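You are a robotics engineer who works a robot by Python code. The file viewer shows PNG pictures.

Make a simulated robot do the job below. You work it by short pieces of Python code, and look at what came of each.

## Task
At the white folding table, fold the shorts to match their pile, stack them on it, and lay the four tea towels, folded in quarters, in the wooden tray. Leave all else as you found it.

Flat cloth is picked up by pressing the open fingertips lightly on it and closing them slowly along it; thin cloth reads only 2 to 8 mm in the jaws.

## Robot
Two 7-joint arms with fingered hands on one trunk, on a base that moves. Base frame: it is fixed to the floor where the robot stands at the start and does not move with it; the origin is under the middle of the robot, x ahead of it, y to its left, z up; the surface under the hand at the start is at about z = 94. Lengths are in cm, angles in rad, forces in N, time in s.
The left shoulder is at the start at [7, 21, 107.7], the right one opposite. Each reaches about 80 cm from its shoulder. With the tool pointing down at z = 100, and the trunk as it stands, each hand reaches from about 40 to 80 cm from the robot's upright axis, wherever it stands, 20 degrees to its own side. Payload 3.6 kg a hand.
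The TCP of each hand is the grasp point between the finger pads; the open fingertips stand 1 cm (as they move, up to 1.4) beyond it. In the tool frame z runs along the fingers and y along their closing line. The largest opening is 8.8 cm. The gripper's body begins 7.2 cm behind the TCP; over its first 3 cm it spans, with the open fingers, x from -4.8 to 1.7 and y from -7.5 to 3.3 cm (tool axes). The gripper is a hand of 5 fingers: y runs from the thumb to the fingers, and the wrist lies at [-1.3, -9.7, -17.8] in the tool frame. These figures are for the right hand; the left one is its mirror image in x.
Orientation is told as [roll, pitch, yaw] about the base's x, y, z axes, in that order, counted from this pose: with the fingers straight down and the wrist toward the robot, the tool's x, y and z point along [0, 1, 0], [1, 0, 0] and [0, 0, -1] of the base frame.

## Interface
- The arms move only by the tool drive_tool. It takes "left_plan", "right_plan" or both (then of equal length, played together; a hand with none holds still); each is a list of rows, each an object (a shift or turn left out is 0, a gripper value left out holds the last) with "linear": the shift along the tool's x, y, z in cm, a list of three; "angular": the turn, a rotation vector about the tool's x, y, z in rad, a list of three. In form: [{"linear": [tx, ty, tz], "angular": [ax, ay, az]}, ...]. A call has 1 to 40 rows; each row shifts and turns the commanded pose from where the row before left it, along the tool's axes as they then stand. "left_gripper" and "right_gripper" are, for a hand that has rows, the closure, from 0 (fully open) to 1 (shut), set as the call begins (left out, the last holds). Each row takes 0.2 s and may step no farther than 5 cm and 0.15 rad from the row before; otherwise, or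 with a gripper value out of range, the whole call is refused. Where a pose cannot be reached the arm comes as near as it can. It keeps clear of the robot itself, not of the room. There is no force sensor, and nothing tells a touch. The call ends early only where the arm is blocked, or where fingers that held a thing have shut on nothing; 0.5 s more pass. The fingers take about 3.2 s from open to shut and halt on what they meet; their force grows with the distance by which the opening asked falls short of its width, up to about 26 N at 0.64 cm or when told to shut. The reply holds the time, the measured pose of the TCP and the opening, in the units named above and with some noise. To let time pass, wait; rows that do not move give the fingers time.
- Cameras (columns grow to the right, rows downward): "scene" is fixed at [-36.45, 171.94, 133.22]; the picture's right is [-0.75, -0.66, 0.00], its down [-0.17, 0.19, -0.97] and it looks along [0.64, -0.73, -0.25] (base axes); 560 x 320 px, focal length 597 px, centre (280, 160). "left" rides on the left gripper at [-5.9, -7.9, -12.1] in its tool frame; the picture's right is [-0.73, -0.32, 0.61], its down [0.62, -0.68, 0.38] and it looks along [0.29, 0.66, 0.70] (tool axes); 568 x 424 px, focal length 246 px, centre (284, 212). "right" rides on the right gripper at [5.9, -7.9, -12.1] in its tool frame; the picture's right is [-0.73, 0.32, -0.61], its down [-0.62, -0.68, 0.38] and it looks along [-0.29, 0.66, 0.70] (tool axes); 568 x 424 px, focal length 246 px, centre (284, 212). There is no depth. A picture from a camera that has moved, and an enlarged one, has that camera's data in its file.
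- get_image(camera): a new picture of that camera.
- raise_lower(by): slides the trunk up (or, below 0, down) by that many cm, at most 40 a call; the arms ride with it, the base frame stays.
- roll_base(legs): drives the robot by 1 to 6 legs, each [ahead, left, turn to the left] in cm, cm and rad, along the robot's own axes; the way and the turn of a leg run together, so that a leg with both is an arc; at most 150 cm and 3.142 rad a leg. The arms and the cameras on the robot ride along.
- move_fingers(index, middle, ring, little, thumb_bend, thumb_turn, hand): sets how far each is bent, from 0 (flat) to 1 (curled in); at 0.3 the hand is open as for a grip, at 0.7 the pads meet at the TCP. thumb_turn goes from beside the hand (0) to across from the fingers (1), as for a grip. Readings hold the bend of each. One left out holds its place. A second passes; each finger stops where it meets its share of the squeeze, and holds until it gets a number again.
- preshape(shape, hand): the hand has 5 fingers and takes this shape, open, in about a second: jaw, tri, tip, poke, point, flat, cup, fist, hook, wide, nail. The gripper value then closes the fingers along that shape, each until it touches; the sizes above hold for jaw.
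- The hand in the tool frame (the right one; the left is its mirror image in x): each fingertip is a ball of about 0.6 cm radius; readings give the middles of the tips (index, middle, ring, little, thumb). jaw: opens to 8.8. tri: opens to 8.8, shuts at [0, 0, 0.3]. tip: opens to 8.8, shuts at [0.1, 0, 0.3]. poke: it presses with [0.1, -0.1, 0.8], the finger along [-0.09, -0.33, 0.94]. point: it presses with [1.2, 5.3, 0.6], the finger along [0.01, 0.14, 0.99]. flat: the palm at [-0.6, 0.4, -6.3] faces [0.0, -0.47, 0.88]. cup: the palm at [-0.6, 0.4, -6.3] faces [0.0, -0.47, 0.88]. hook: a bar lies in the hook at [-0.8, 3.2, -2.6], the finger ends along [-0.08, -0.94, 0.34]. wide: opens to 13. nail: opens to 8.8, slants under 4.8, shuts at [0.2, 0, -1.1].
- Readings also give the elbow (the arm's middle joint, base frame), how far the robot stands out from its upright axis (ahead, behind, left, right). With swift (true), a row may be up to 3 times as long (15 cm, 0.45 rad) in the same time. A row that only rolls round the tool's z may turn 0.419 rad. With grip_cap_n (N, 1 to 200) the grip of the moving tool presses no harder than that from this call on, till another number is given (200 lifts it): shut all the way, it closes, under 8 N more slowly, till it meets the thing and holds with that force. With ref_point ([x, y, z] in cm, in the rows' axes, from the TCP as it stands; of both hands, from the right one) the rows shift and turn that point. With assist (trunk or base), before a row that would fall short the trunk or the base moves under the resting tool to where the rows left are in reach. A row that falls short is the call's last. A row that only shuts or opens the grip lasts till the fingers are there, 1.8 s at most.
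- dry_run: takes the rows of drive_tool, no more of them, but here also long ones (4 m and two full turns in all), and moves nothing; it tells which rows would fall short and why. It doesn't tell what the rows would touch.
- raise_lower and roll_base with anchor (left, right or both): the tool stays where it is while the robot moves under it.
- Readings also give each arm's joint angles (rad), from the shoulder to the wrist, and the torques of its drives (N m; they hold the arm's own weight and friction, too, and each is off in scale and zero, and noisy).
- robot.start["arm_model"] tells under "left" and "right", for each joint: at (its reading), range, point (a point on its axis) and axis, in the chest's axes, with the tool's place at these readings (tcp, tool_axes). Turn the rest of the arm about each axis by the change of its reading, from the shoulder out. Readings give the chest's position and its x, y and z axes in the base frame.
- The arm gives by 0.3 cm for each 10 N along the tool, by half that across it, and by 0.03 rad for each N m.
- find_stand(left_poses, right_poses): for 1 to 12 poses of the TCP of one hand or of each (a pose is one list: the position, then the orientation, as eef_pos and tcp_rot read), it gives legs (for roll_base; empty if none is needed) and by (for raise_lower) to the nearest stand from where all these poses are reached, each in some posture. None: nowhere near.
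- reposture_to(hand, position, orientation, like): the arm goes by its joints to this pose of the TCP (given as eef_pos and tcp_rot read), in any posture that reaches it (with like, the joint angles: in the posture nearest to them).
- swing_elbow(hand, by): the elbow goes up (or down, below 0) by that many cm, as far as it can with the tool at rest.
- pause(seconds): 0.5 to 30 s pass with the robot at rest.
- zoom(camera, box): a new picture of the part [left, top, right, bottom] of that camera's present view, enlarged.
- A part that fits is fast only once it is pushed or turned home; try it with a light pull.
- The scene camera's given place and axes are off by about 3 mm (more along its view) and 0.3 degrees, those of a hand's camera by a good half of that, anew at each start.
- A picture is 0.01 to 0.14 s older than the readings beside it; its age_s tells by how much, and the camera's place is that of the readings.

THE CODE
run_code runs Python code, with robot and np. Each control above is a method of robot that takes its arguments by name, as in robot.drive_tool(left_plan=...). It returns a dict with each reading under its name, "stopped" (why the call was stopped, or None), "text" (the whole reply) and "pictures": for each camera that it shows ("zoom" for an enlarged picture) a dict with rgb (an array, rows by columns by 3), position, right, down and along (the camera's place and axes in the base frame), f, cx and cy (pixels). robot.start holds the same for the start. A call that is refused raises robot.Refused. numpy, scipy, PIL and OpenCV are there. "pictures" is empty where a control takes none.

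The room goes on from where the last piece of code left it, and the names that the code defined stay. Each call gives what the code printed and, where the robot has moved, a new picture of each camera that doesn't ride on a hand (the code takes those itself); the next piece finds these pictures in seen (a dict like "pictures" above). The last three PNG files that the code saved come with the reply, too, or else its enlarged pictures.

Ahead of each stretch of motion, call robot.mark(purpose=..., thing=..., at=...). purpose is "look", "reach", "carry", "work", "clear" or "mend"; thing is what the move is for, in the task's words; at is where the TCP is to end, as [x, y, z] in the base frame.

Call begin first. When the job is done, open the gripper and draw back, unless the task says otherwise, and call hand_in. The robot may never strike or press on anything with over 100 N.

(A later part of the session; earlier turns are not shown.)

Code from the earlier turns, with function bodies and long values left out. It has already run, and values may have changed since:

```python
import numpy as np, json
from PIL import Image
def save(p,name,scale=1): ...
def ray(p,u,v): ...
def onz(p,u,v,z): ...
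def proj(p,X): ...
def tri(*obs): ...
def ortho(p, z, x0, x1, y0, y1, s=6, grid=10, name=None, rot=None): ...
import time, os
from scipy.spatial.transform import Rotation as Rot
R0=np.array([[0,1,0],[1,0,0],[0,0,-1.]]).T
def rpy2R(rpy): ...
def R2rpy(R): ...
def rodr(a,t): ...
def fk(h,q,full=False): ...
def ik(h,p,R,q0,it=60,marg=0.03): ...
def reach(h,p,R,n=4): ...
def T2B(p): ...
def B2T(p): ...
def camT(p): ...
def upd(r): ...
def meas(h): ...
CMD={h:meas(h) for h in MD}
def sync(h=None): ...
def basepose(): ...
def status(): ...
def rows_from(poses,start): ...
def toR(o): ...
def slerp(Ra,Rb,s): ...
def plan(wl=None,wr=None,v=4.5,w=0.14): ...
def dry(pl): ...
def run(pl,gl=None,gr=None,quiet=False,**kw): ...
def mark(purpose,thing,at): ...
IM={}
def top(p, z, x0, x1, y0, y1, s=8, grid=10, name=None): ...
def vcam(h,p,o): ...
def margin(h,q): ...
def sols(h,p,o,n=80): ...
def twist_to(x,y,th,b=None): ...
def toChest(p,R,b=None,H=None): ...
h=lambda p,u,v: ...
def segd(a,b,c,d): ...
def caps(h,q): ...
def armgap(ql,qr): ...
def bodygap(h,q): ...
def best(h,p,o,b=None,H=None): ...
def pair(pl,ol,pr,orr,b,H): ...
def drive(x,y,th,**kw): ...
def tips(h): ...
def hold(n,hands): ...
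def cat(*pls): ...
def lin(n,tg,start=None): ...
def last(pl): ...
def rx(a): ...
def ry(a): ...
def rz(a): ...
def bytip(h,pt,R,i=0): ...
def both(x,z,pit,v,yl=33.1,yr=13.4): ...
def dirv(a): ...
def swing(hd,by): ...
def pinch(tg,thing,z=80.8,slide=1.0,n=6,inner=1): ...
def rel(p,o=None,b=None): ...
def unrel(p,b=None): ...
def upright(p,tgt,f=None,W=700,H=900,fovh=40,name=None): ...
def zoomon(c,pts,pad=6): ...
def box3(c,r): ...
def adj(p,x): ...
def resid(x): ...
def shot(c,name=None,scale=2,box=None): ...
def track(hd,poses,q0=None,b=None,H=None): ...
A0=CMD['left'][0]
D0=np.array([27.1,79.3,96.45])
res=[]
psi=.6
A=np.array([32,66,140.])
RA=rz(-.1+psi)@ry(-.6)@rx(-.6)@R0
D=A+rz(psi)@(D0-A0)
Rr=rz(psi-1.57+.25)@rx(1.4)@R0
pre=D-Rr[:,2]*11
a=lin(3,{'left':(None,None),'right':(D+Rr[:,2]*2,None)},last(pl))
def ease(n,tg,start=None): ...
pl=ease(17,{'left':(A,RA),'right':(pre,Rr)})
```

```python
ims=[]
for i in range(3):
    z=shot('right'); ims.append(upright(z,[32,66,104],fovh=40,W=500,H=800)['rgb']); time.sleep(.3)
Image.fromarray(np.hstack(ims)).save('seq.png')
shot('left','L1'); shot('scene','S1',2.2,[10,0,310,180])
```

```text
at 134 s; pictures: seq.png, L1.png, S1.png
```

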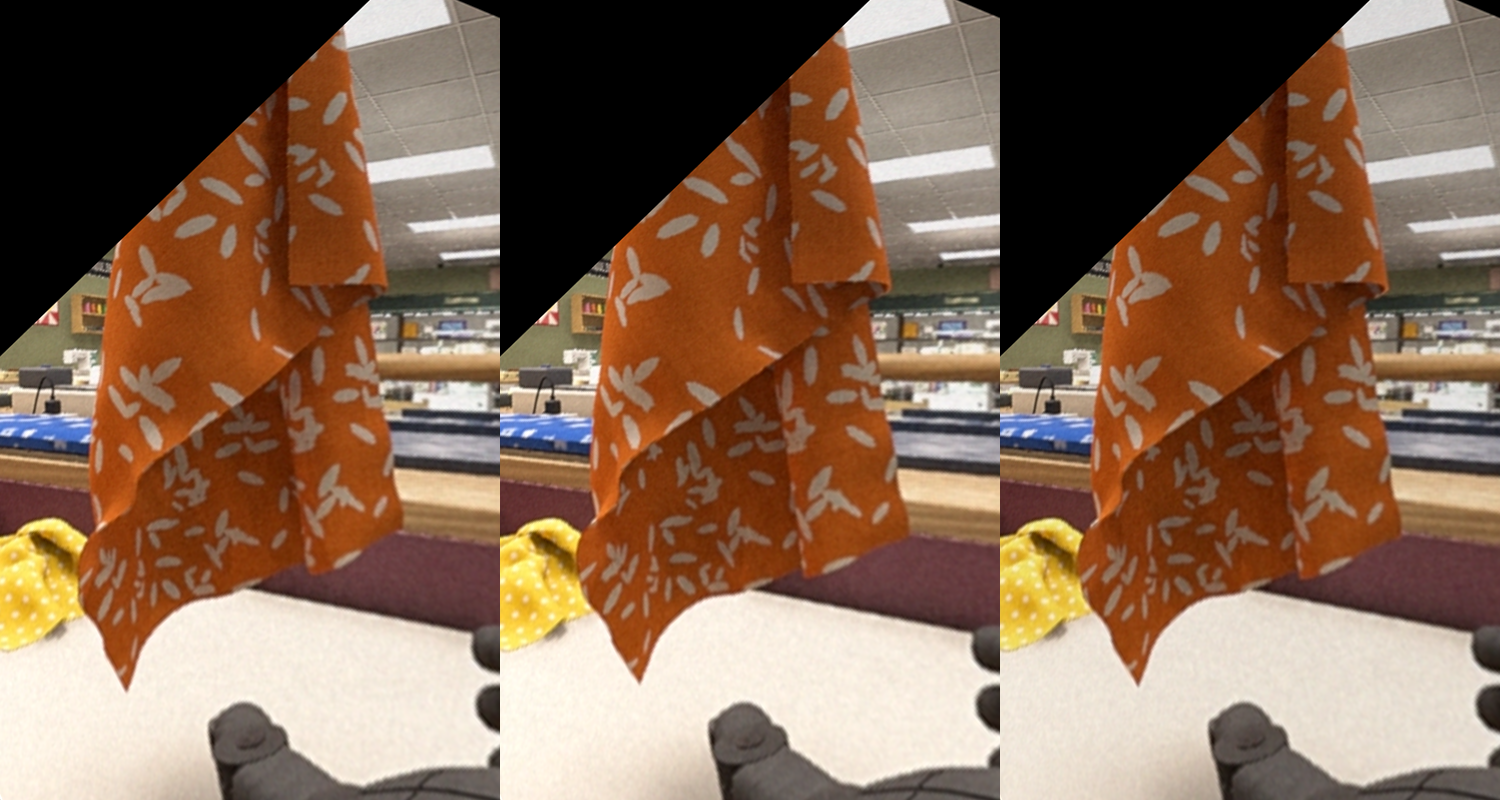

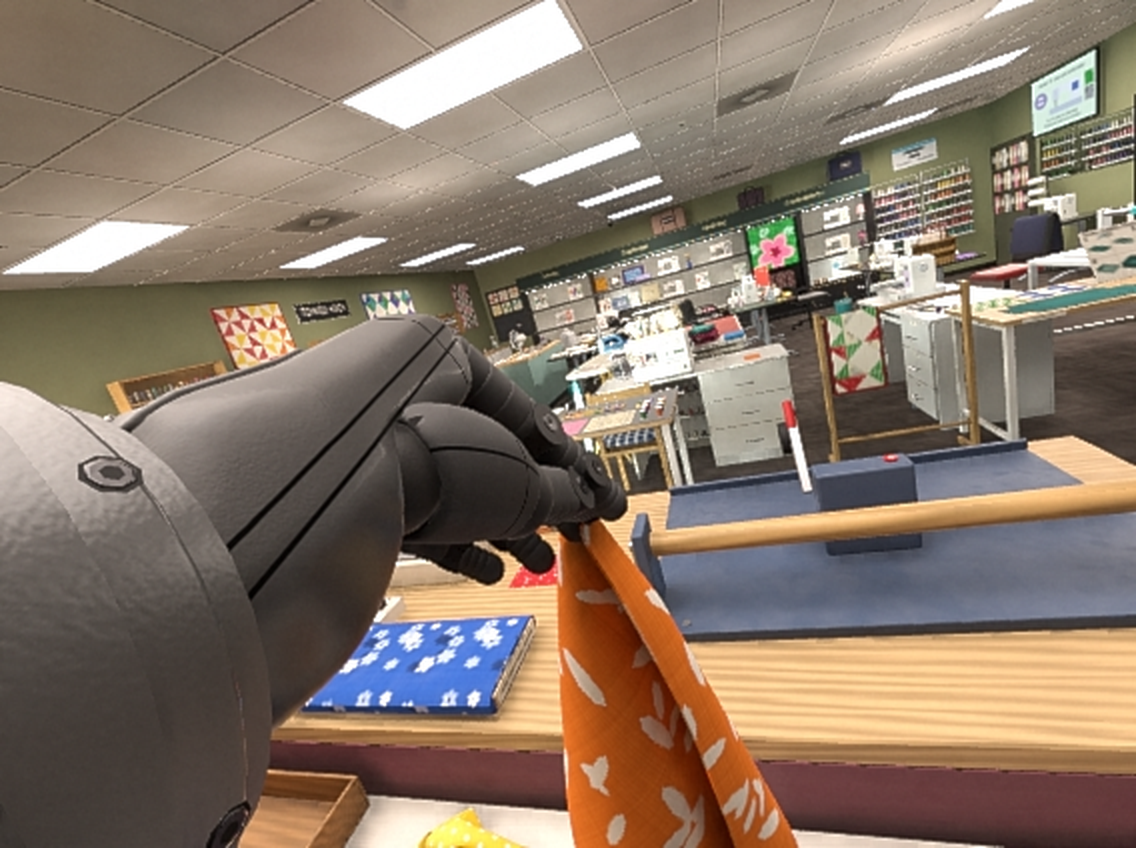

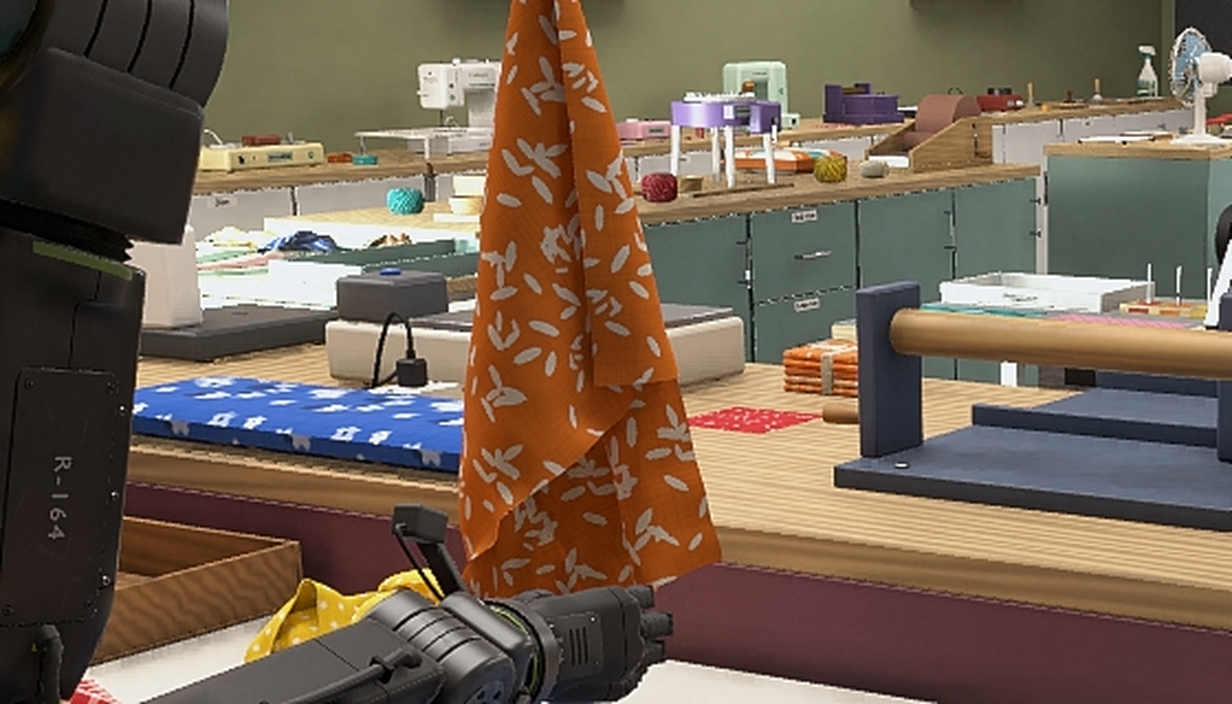

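```python
z=shot('right',box=[130,120,260,290]); upright(z,[36,61,99],fovh=18,W=800,H=800,name='U1')
shot('scene','S1',2.2,[125,105,215,160])
```

```text
at 135 s; pictures: U1.png, S1.png
```

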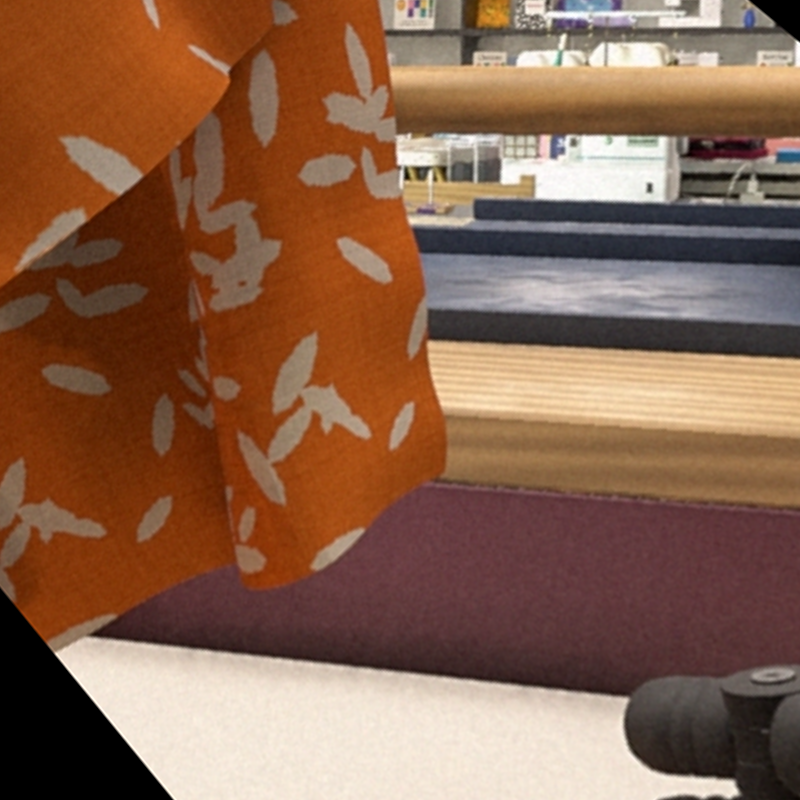

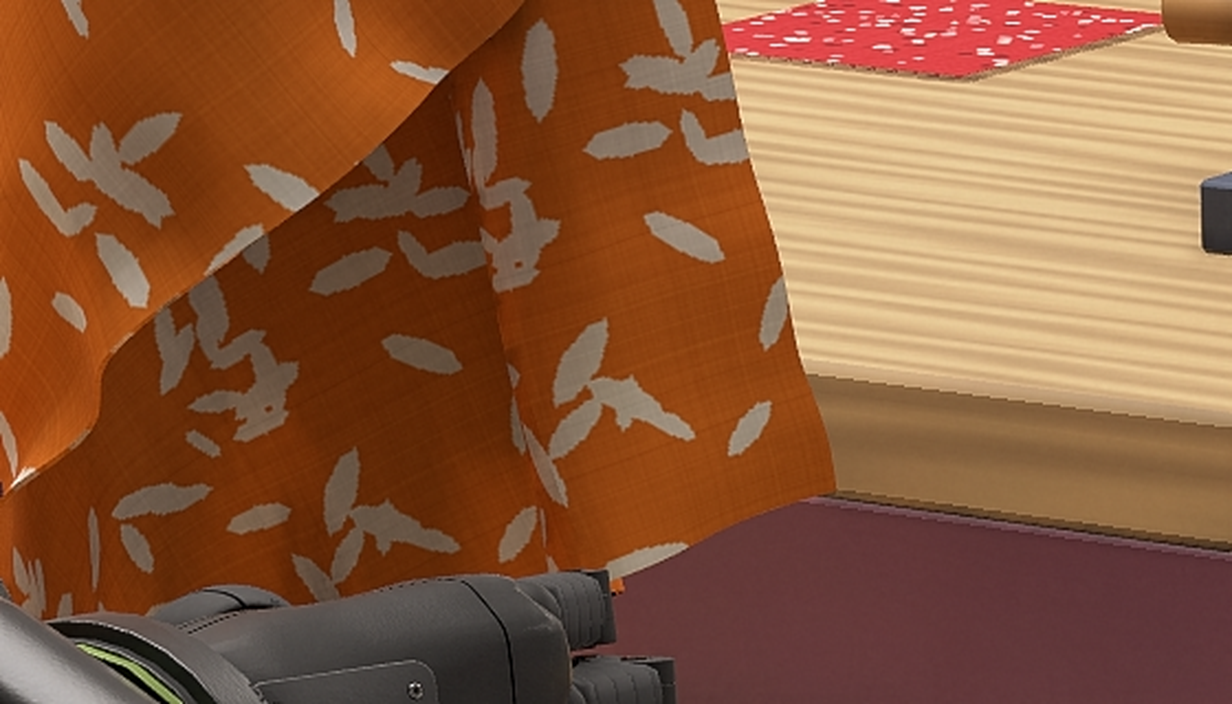

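```python
def t2(U,S,pairs,sc=2.2):
    out={}
    for n,a,b_ in pairs:
        X,e=tri((IM[U],*a),(IM[S],b_[0]/sc,b_[1]/sc)); out[n]=X; print(n,X,e,round(np.linalg.norm(X-CMD['left'][0]),1),round(np.linalg.norm(X-CMD['right'][0]),1))
    return out
o=t2('U1','S1',[('D',(445,474),(837,490)),('leaf',(402,425),(750,428)),('edgeleaf',(417,328),(773,314)),('lam',(315,398),(610,392)),('halfleaf',(338,548),(648,562)),('leaf2',(364,260),(684,237)),('leaf3',(260,467),(545,468))])
```

```text
D [40.89 61.14 96.07] [0.11, 0.11] 45.1 23.1
leaf [38.87 61.75 97.78] [0.08, 0.08] 43.0 21.3
edgeleaf [ 39.61  61.58 100.08] [0.07, 0.07] 40.9 22.0
lam [35.97 63.01 99.  ] [0.07, 0.07] 41.3 19.0
halfleaf [36.37 62.61 95.34] [0.09, 0.09] 45.0 19.4
leaf2 [ 37.89  62.42 101.95] [0.07, 0.07] 38.7 20.8
leaf3 [34.98 64.   97.53] [0.04, 0.04] 42.6 18.5
at 135 s; pictures: none, as the robot has not moved
```

```python
D0=o['D']; A0,RA0=CMD['left']; psi=-1.05; A=np.array([25,77,140.]); RA=rz(psi)@RA0
D=A+rz(psi)@(D0-A0); Rr=rz(1.2+psi)@rx(1.45)@R0; pre=D-Rr[:,2]*9+[0,0,1]
print(D,pre)
pl=ease(17,{'left':(A,RA),'right':(pre,Rr)}); r=dry(cat(pl,lin(3,{'left':(None,None),'right':(D+Rr[:,2]*2,None)},last(pl))))
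if 'short' not in r['text']:
    mark('reach','orange tea towel',pre); run(pl)
    upd(robot.pause(seconds=1.5))
    shot('right','R1'); shot('scene','S1',2.2,[40,70,240,185]); upright(IM['R1'],D+[0,3,2],fovh=26,W=800,H=800,name='U1')
```

```text
[25.21 66.87 96.07] [26.54 58.04 98.15]
20 rows: every row is in reach
left fingertips at the last pose, as now bent (base frame): [[96.5, 89.5, 140.1], [97.3, 88.4, 139.4], [98.7, 88.0, 138.8], [100.2, 87.4, 139.0], [96.9, 88.8, 140.2]]
right fingertips at the last pose, as now bent (base frame): [[90.7, 84.4, 96.2], [90.5, 84.4, 94.8], [90.1, 84.3, 93.5], [89.0, 83.6, 92.3], [88.0, 90.9, 95.7]]
t 138.7 stopped None base [-29.48  64.38  -0.  ] H 132.77 out [62.0, 27.0, 54.0, 43.0]
  left [ 24.94  77.16 140.01] [-0.6  -0.6  -0.54] w 0.0 err [-0.06  0.16  0.01] q [ 1.78  1.08 -1.42  1.76  2.3  -0.6  -0.04] elb [ -6.04 110.68 136.8 ]
  right [26.55 58.16 98.08] [1.45 0.   0.15] w 5.56 err [ 0.01  0.12 -0.07] q [ 0.95  0.61 -1.69  1.12  0.53  0.67  2.08] elb [ -0.79  27.59 117.  ]
at 140 s; pictures: scene, R1.png, S1.png, U1.png
```

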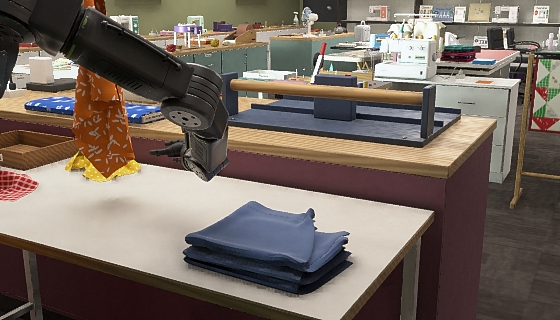

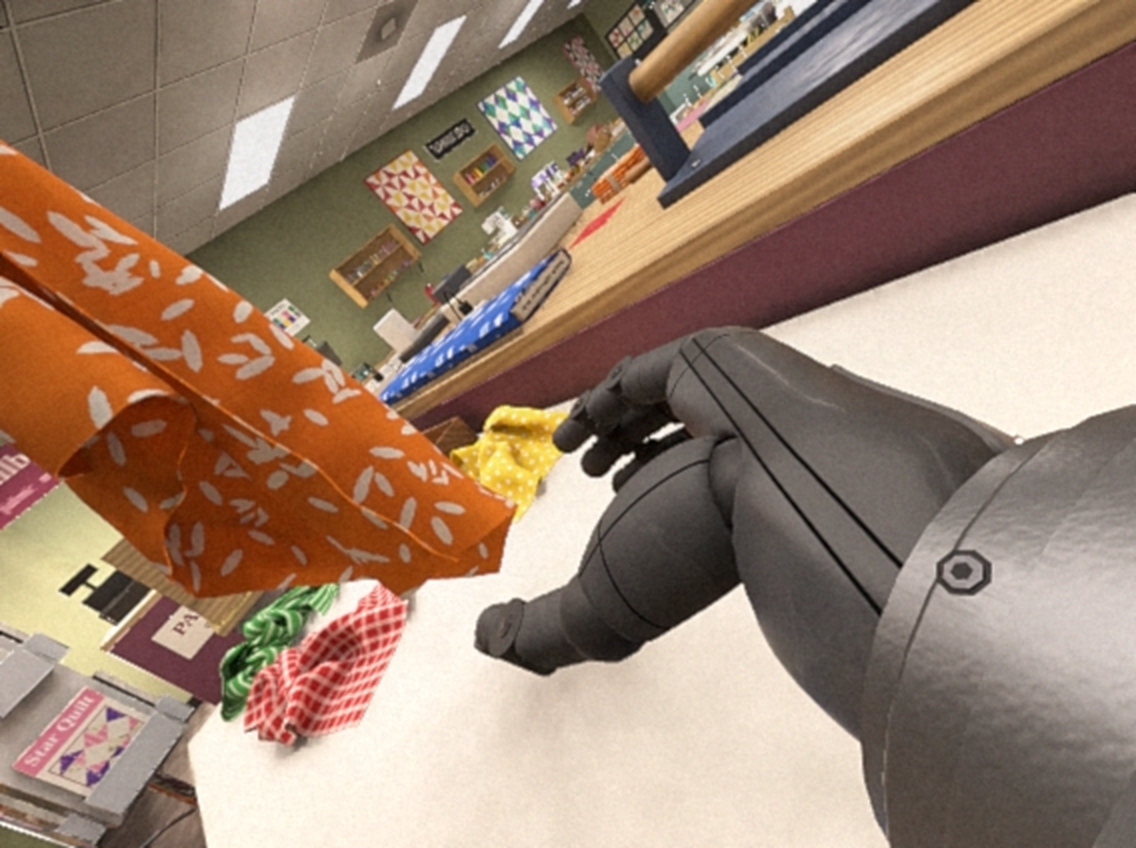

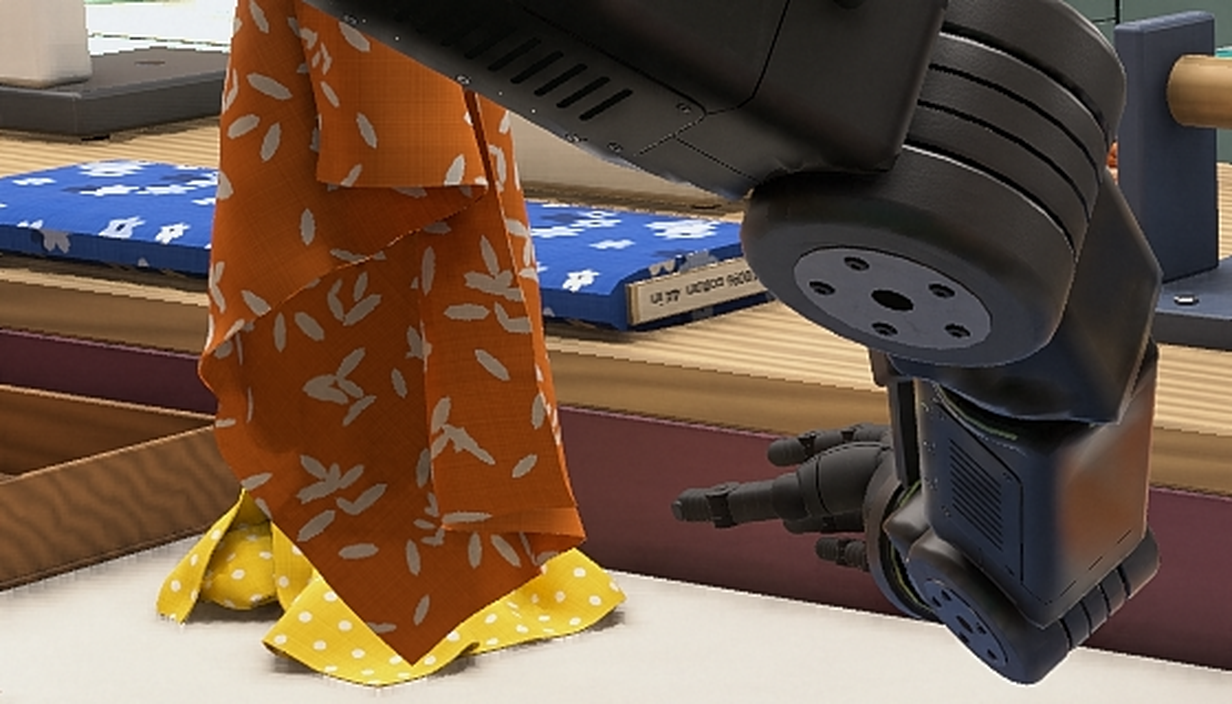

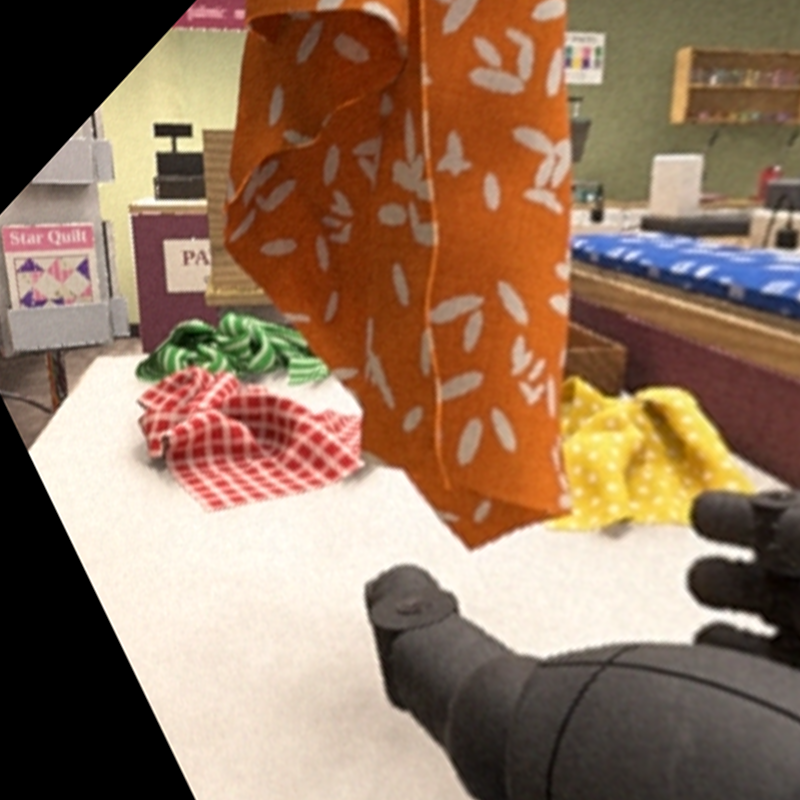

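```python
z=shot('right',box=[130,190,280,310]); upright(z,[25,68,97],fovh=14,W=800,H=800,name='U1')
shot('scene','S1',2.2,[85,125,165,175])
```

```text
at 140 s; pictures: U1.png, S1.png
```

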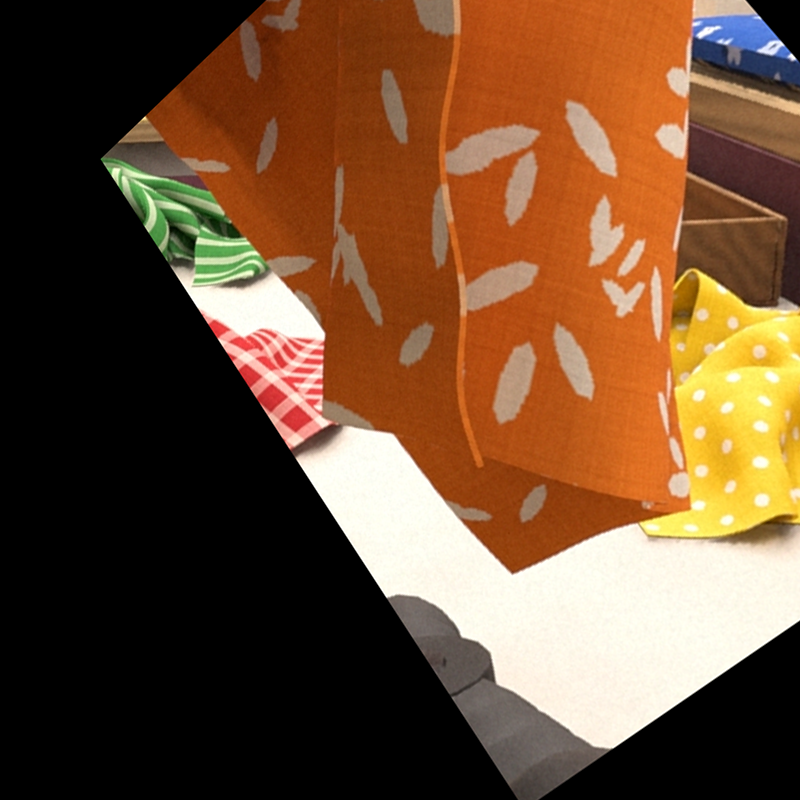

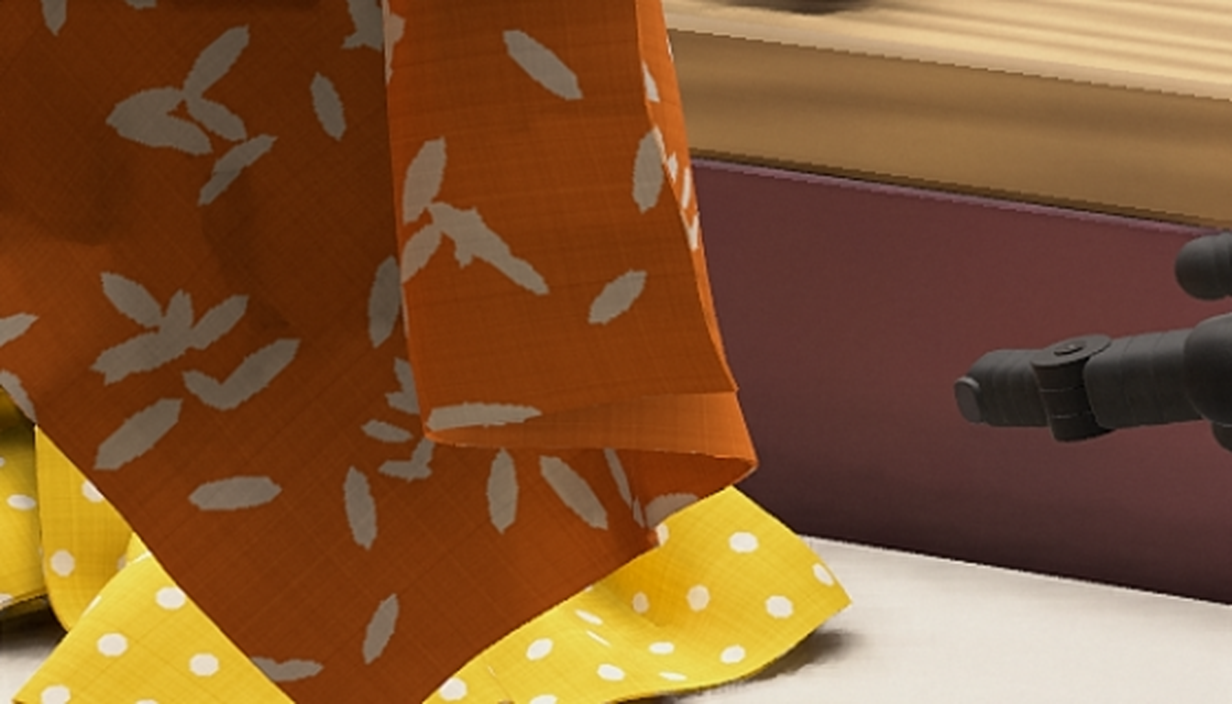

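```python
o=t2('U1','S1',[('D',(480,466),(737,390)),('leaf',(416,344),(617,297)),('edgeleaf',(441,225),(648,170)),('lamtip',(380,325),(546,292)),('pleat',(690,510),(757,462))])
u=o['lamtip']-o['D']; u[2]=0; u/=np.linalg.norm(u); yaw=np.arctan2(-u[0],u[1]); print(u,yaw)
Rr=rz(np.clip(yaw,-.2,.5))@rx(1.45)@R0
G=o['D']+u*1.9+[0,0,1.9]; print(G)
pl=plan(wr=[(G-Rr[:,2]*4,Rr,2.5),(G,Rr,1.5)]); r=dry(pl)
if 'short' not in r['text']:
    mark('reach','orange tea towel',G); run(pl,gr=.45)
    shot('right','R1'); shot('scene','S1',2.2,[75,115,195,185])
```

```text
D [26.12 66.73 96.19] [0.01, 0.01] 45.0 8.9
leaf [25.46 68.81 97.79] [0.04, 0.04] 43.0 10.8
edgeleaf [ 25.74  68.12 100.12] [0.06, 0.06] 40.9 10.3
lamtip [25.06 70.12 97.79] [0.06, 0.06] 42.8 12.2
pleat [32.42 72.08 92.56] [0.21, 0.21] 48.3 16.2
[-0.3   0.95  0.  ] 0.305012658976999
[25.55 68.54 98.09]
6 rows: every row is in reach
right fingertips at the last pose, as now bent (base frame): [[91.0, 84.0, 98.5], [90.8, 84.0, 97.1], [90.5, 83.8, 95.7], [89.4, 83.0, 94.6], [87.4, 90.0, 98.0]]
t 142.8 stopped None base [-29.48  64.38  -0.  ] H 132.77 out [61.0, 27.0, 54.0, 36.0]
  left [ 24.93  77.18 140.02] [-0.6  -0.6  -0.54] w 0.0 err [-0.07  0.18  0.02] q [ 1.79  1.08 -1.42  1.76  2.3  -0.6  -0.04] elb [ -6.04 110.68 136.8 ]
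  right [25.54 68.6  98.05] [1.45 0.   0.3 ] w 4.76 err [-0.01  0.06 -0.04] q [ 0.99  0.37 -1.74  0.99  0.46  0.66  2.15] elb [  2.13  34.43 116.2 ]
at 143 s; pictures: scene, R1.png, S1.png
```

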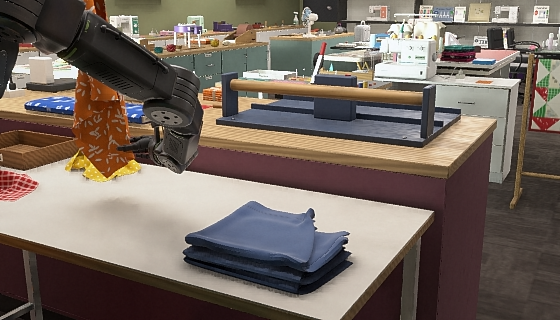

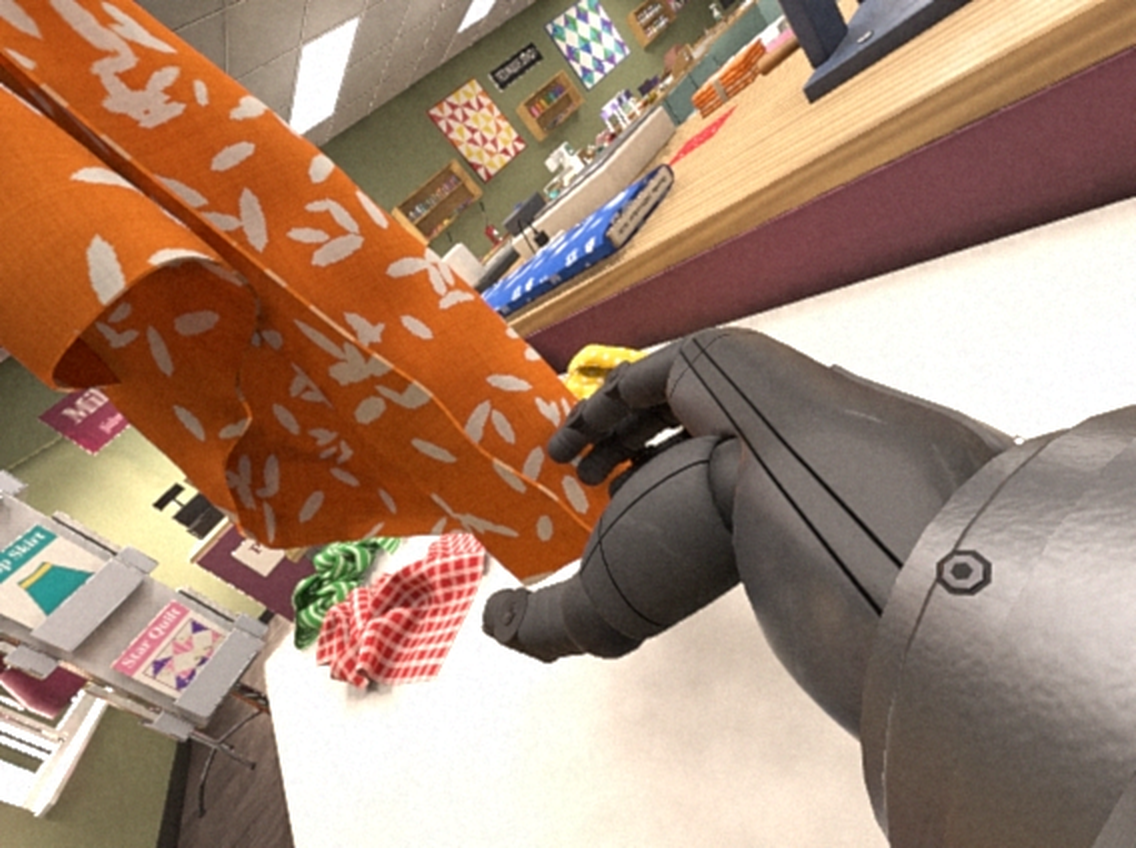

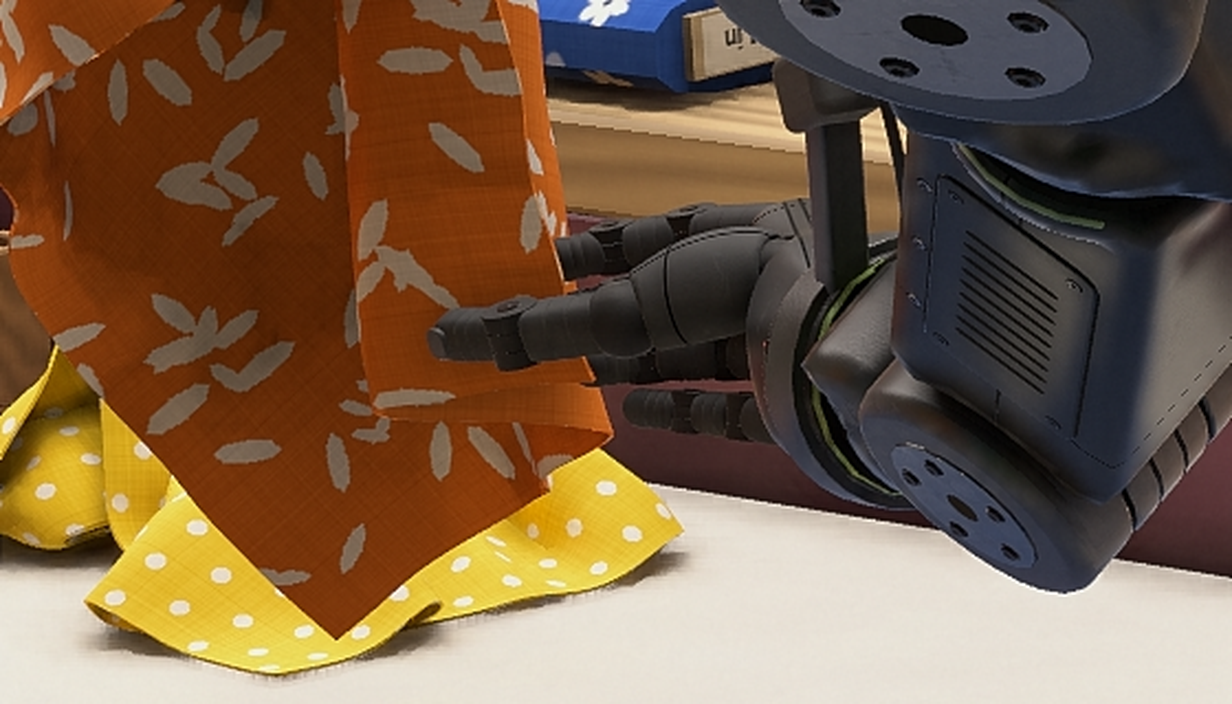

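```python
mark('work','orange tea towel',G); run(hold(10,['right']),gr=1)
shot('right','R2')
def spline(tg,n):
    """tg: {hand:[(p,o),...]} smooth path through waypoints, eased"""
    from scipy.interpolate import CubicSpline
    from scipy.spatial.transform import RotationSpline
    s=(1-np.cos(np.pi*np.arange(1,n+1)/n))/2*.6+.4*np.arange(1,n+1)/n; out={}
    for hd,W in tg.items():
        ps=[CMD[hd][0]];Rs=[CMD[hd][1]]
        for p,o in W: ps.append(ps[-1] if p is None else np.array(p,float)); Rs.append(Rs[-1] if o is None else toR(o))
        t=np.linspace(0,1,len(ps)); cs=CubicSpline(t,np.array(ps),bc_type='natural'); rs=RotationSpline(t,Rot.from_matrix(np.array(Rs)))
        out[hd]=[(cs(x),rs(x).as_matrix()) for x in s]
    return out
LH=ry(-.15)@rx(-.35)@R0; RH=ry(-.15)@rx(.15)@R0
pl=spline({'left':[([24,86,134],slerp(CMD['left'][1],LH,.5)),([23,91,119],LH)],'right':[([25,57,111],slerp(CMD['right'][1],RH,.5)),([23,49,119],RH)]},16)
print([round(np.linalg.norm(a[0]-b_[0]),1) for a,b_ in zip(pl['left'],pl['right'])]); r=dry(pl)
if 'short' not in r['text']:
    mark('work','orange tea towel',[23,49,119]); run(pl)
    shot('left','L1'); shot('scene','S1',2.2,[0,20,300,200])
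```

```text
t 147.6 stopped None base [-29.48  64.38  -0.  ] H 132.77 out [61.0, 27.0, 54.0, 36.0]
  left [ 24.93  77.17 140.02] [-0.6  -0.6  -0.54] w 0.0 err [-0.07  0.17  0.02] q [ 1.79  1.08 -1.42  1.76  2.3  -0.6  -0.04] elb [ -6.04 110.68 136.8 ]
  right [25.54 68.59 98.06] [1.45 0.   0.3 ] w 0.0 err [-0.02  0.05 -0.03] q [ 0.99  0.37 -1.74  0.99  0.46  0.66  2.15] elb [  2.13  34.43 116.2 ]
[np.float64(42.0), np.float64(41.0), np.float64(40.0), np.float64(38.9), np.float64(38.1), np.float64(37.5), np.float64(37.1), np.float64(37.0), np.float64(37.1), np.float64(37.5), np.float64(38.0), np.float64(38.8), np.float64(39.6), np.float64(40.5), np.float64(41.3), np.float64(42.0)]
16 rows: every row is in reach
left fingertips at the last pose, as now bent (base frame): [[109.8, 94.0, 119.0], [111.3, 93.9, 118.2], [112.6, 94.6, 118.2], [114.0, 94.9, 118.7], [110.6, 93.6, 119.0]]
right fingertips at the last pose, as now bent (base frame): [[69.9, 84.9, 118.7], [68.5, 84.7, 118.4], [67.1, 84.9, 118.6], [65.7, 84.5, 119.4], [69.3, 85.1, 118.8]]
t 151.6 stopped None base [-29.48  64.38  -0.  ] H 132.76 out [56.0, 27.0, 57.0, 48.0]
  left [ 22.9   91.05 119.03] [-0.35 -0.15  0.01] w 0.0 err [-0.1   0.05  0.03] q [ 1.83  1.37 -1.82  2.07  1.25 -0.74  0.95] elb [-13.83 114.41 134.3 ]
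  right [ 22.98  48.98 119.03] [ 0.15 -0.15 -0.  ] w 0.0 err [-0.02 -0.02  0.03] q [ 2.39  0.73 -2.48  2.17  0.94 -0.74  1.78] elb [ -4.16  23.82 148.8 ]
at 152 s; pictures: scene, R2.png, L1.png, S1.png
```

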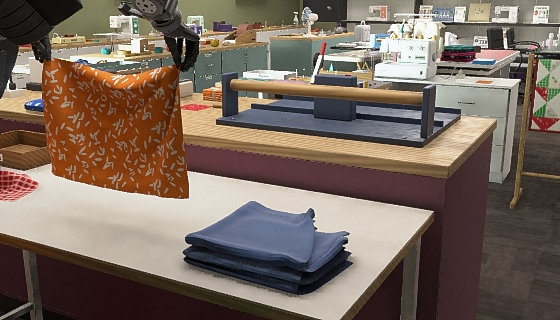

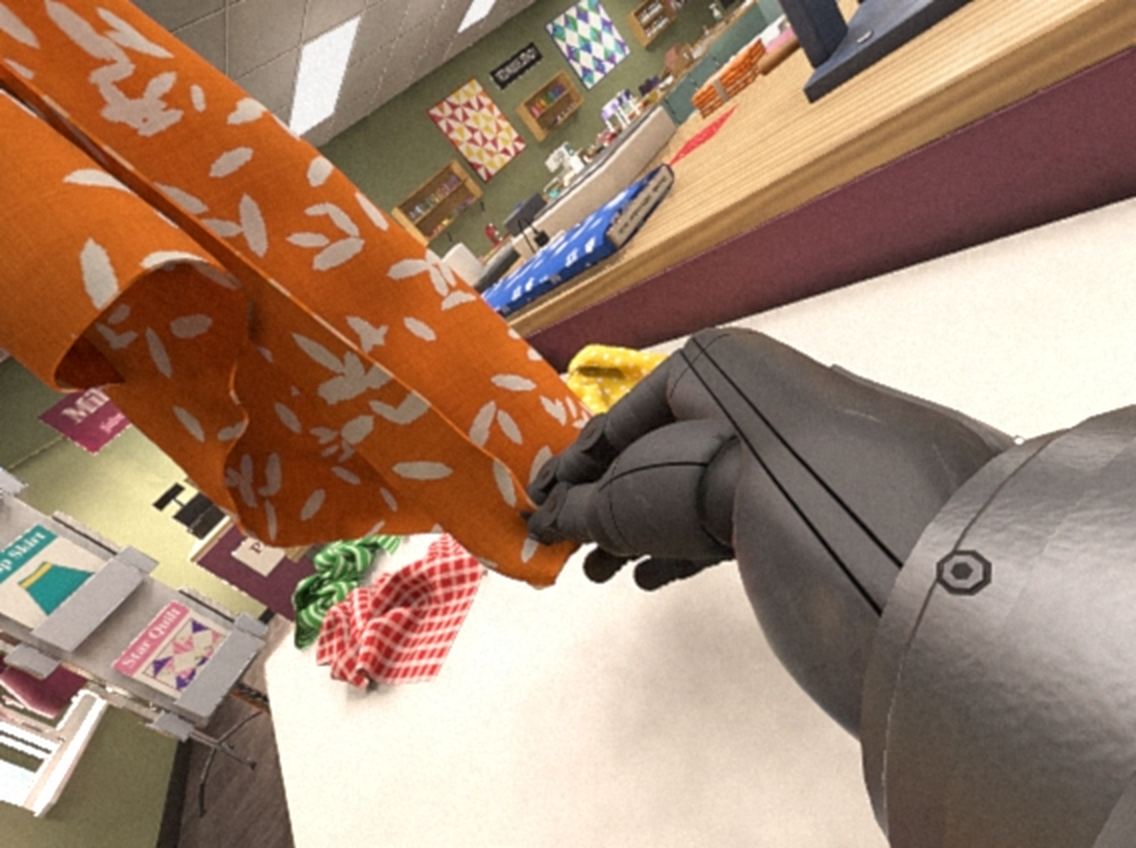

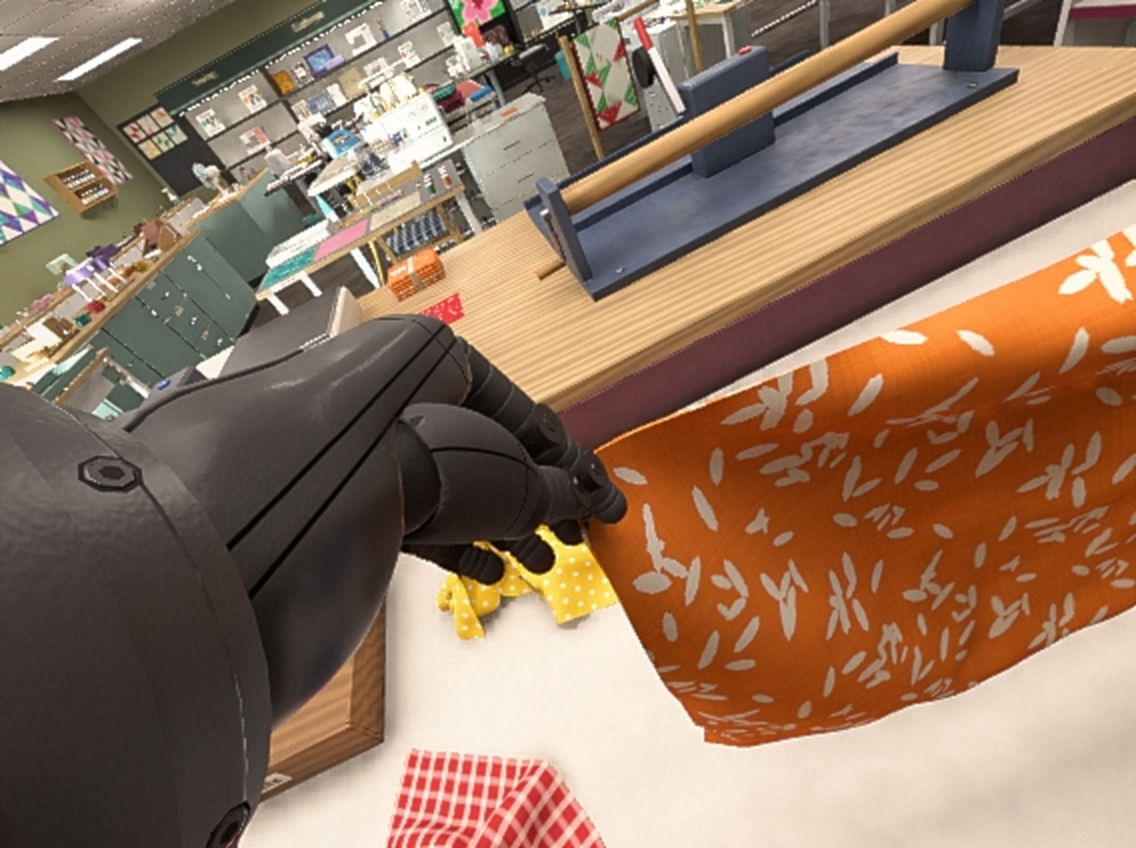

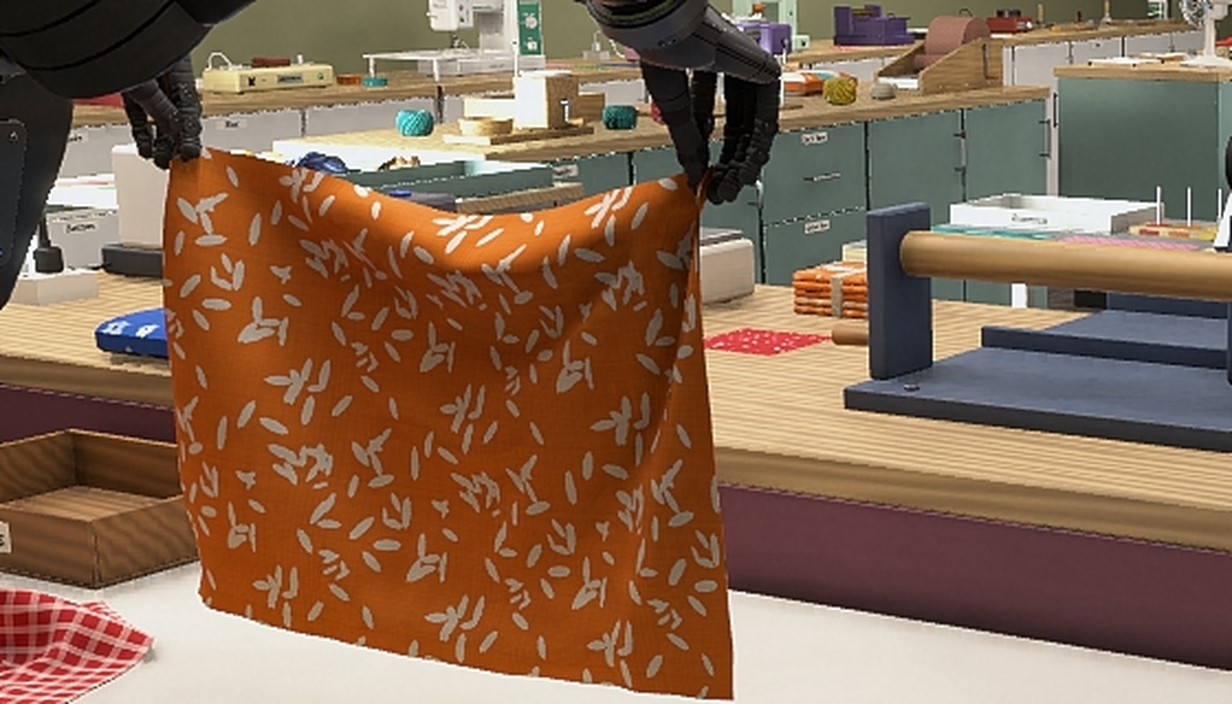

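```python
shot('left','L1'); shot('right','R1'); shot('scene','S1',2.2,[0,40,300,215])
```

```text
at 154 s; pictures: L1.png, R1.png, S1.png
```

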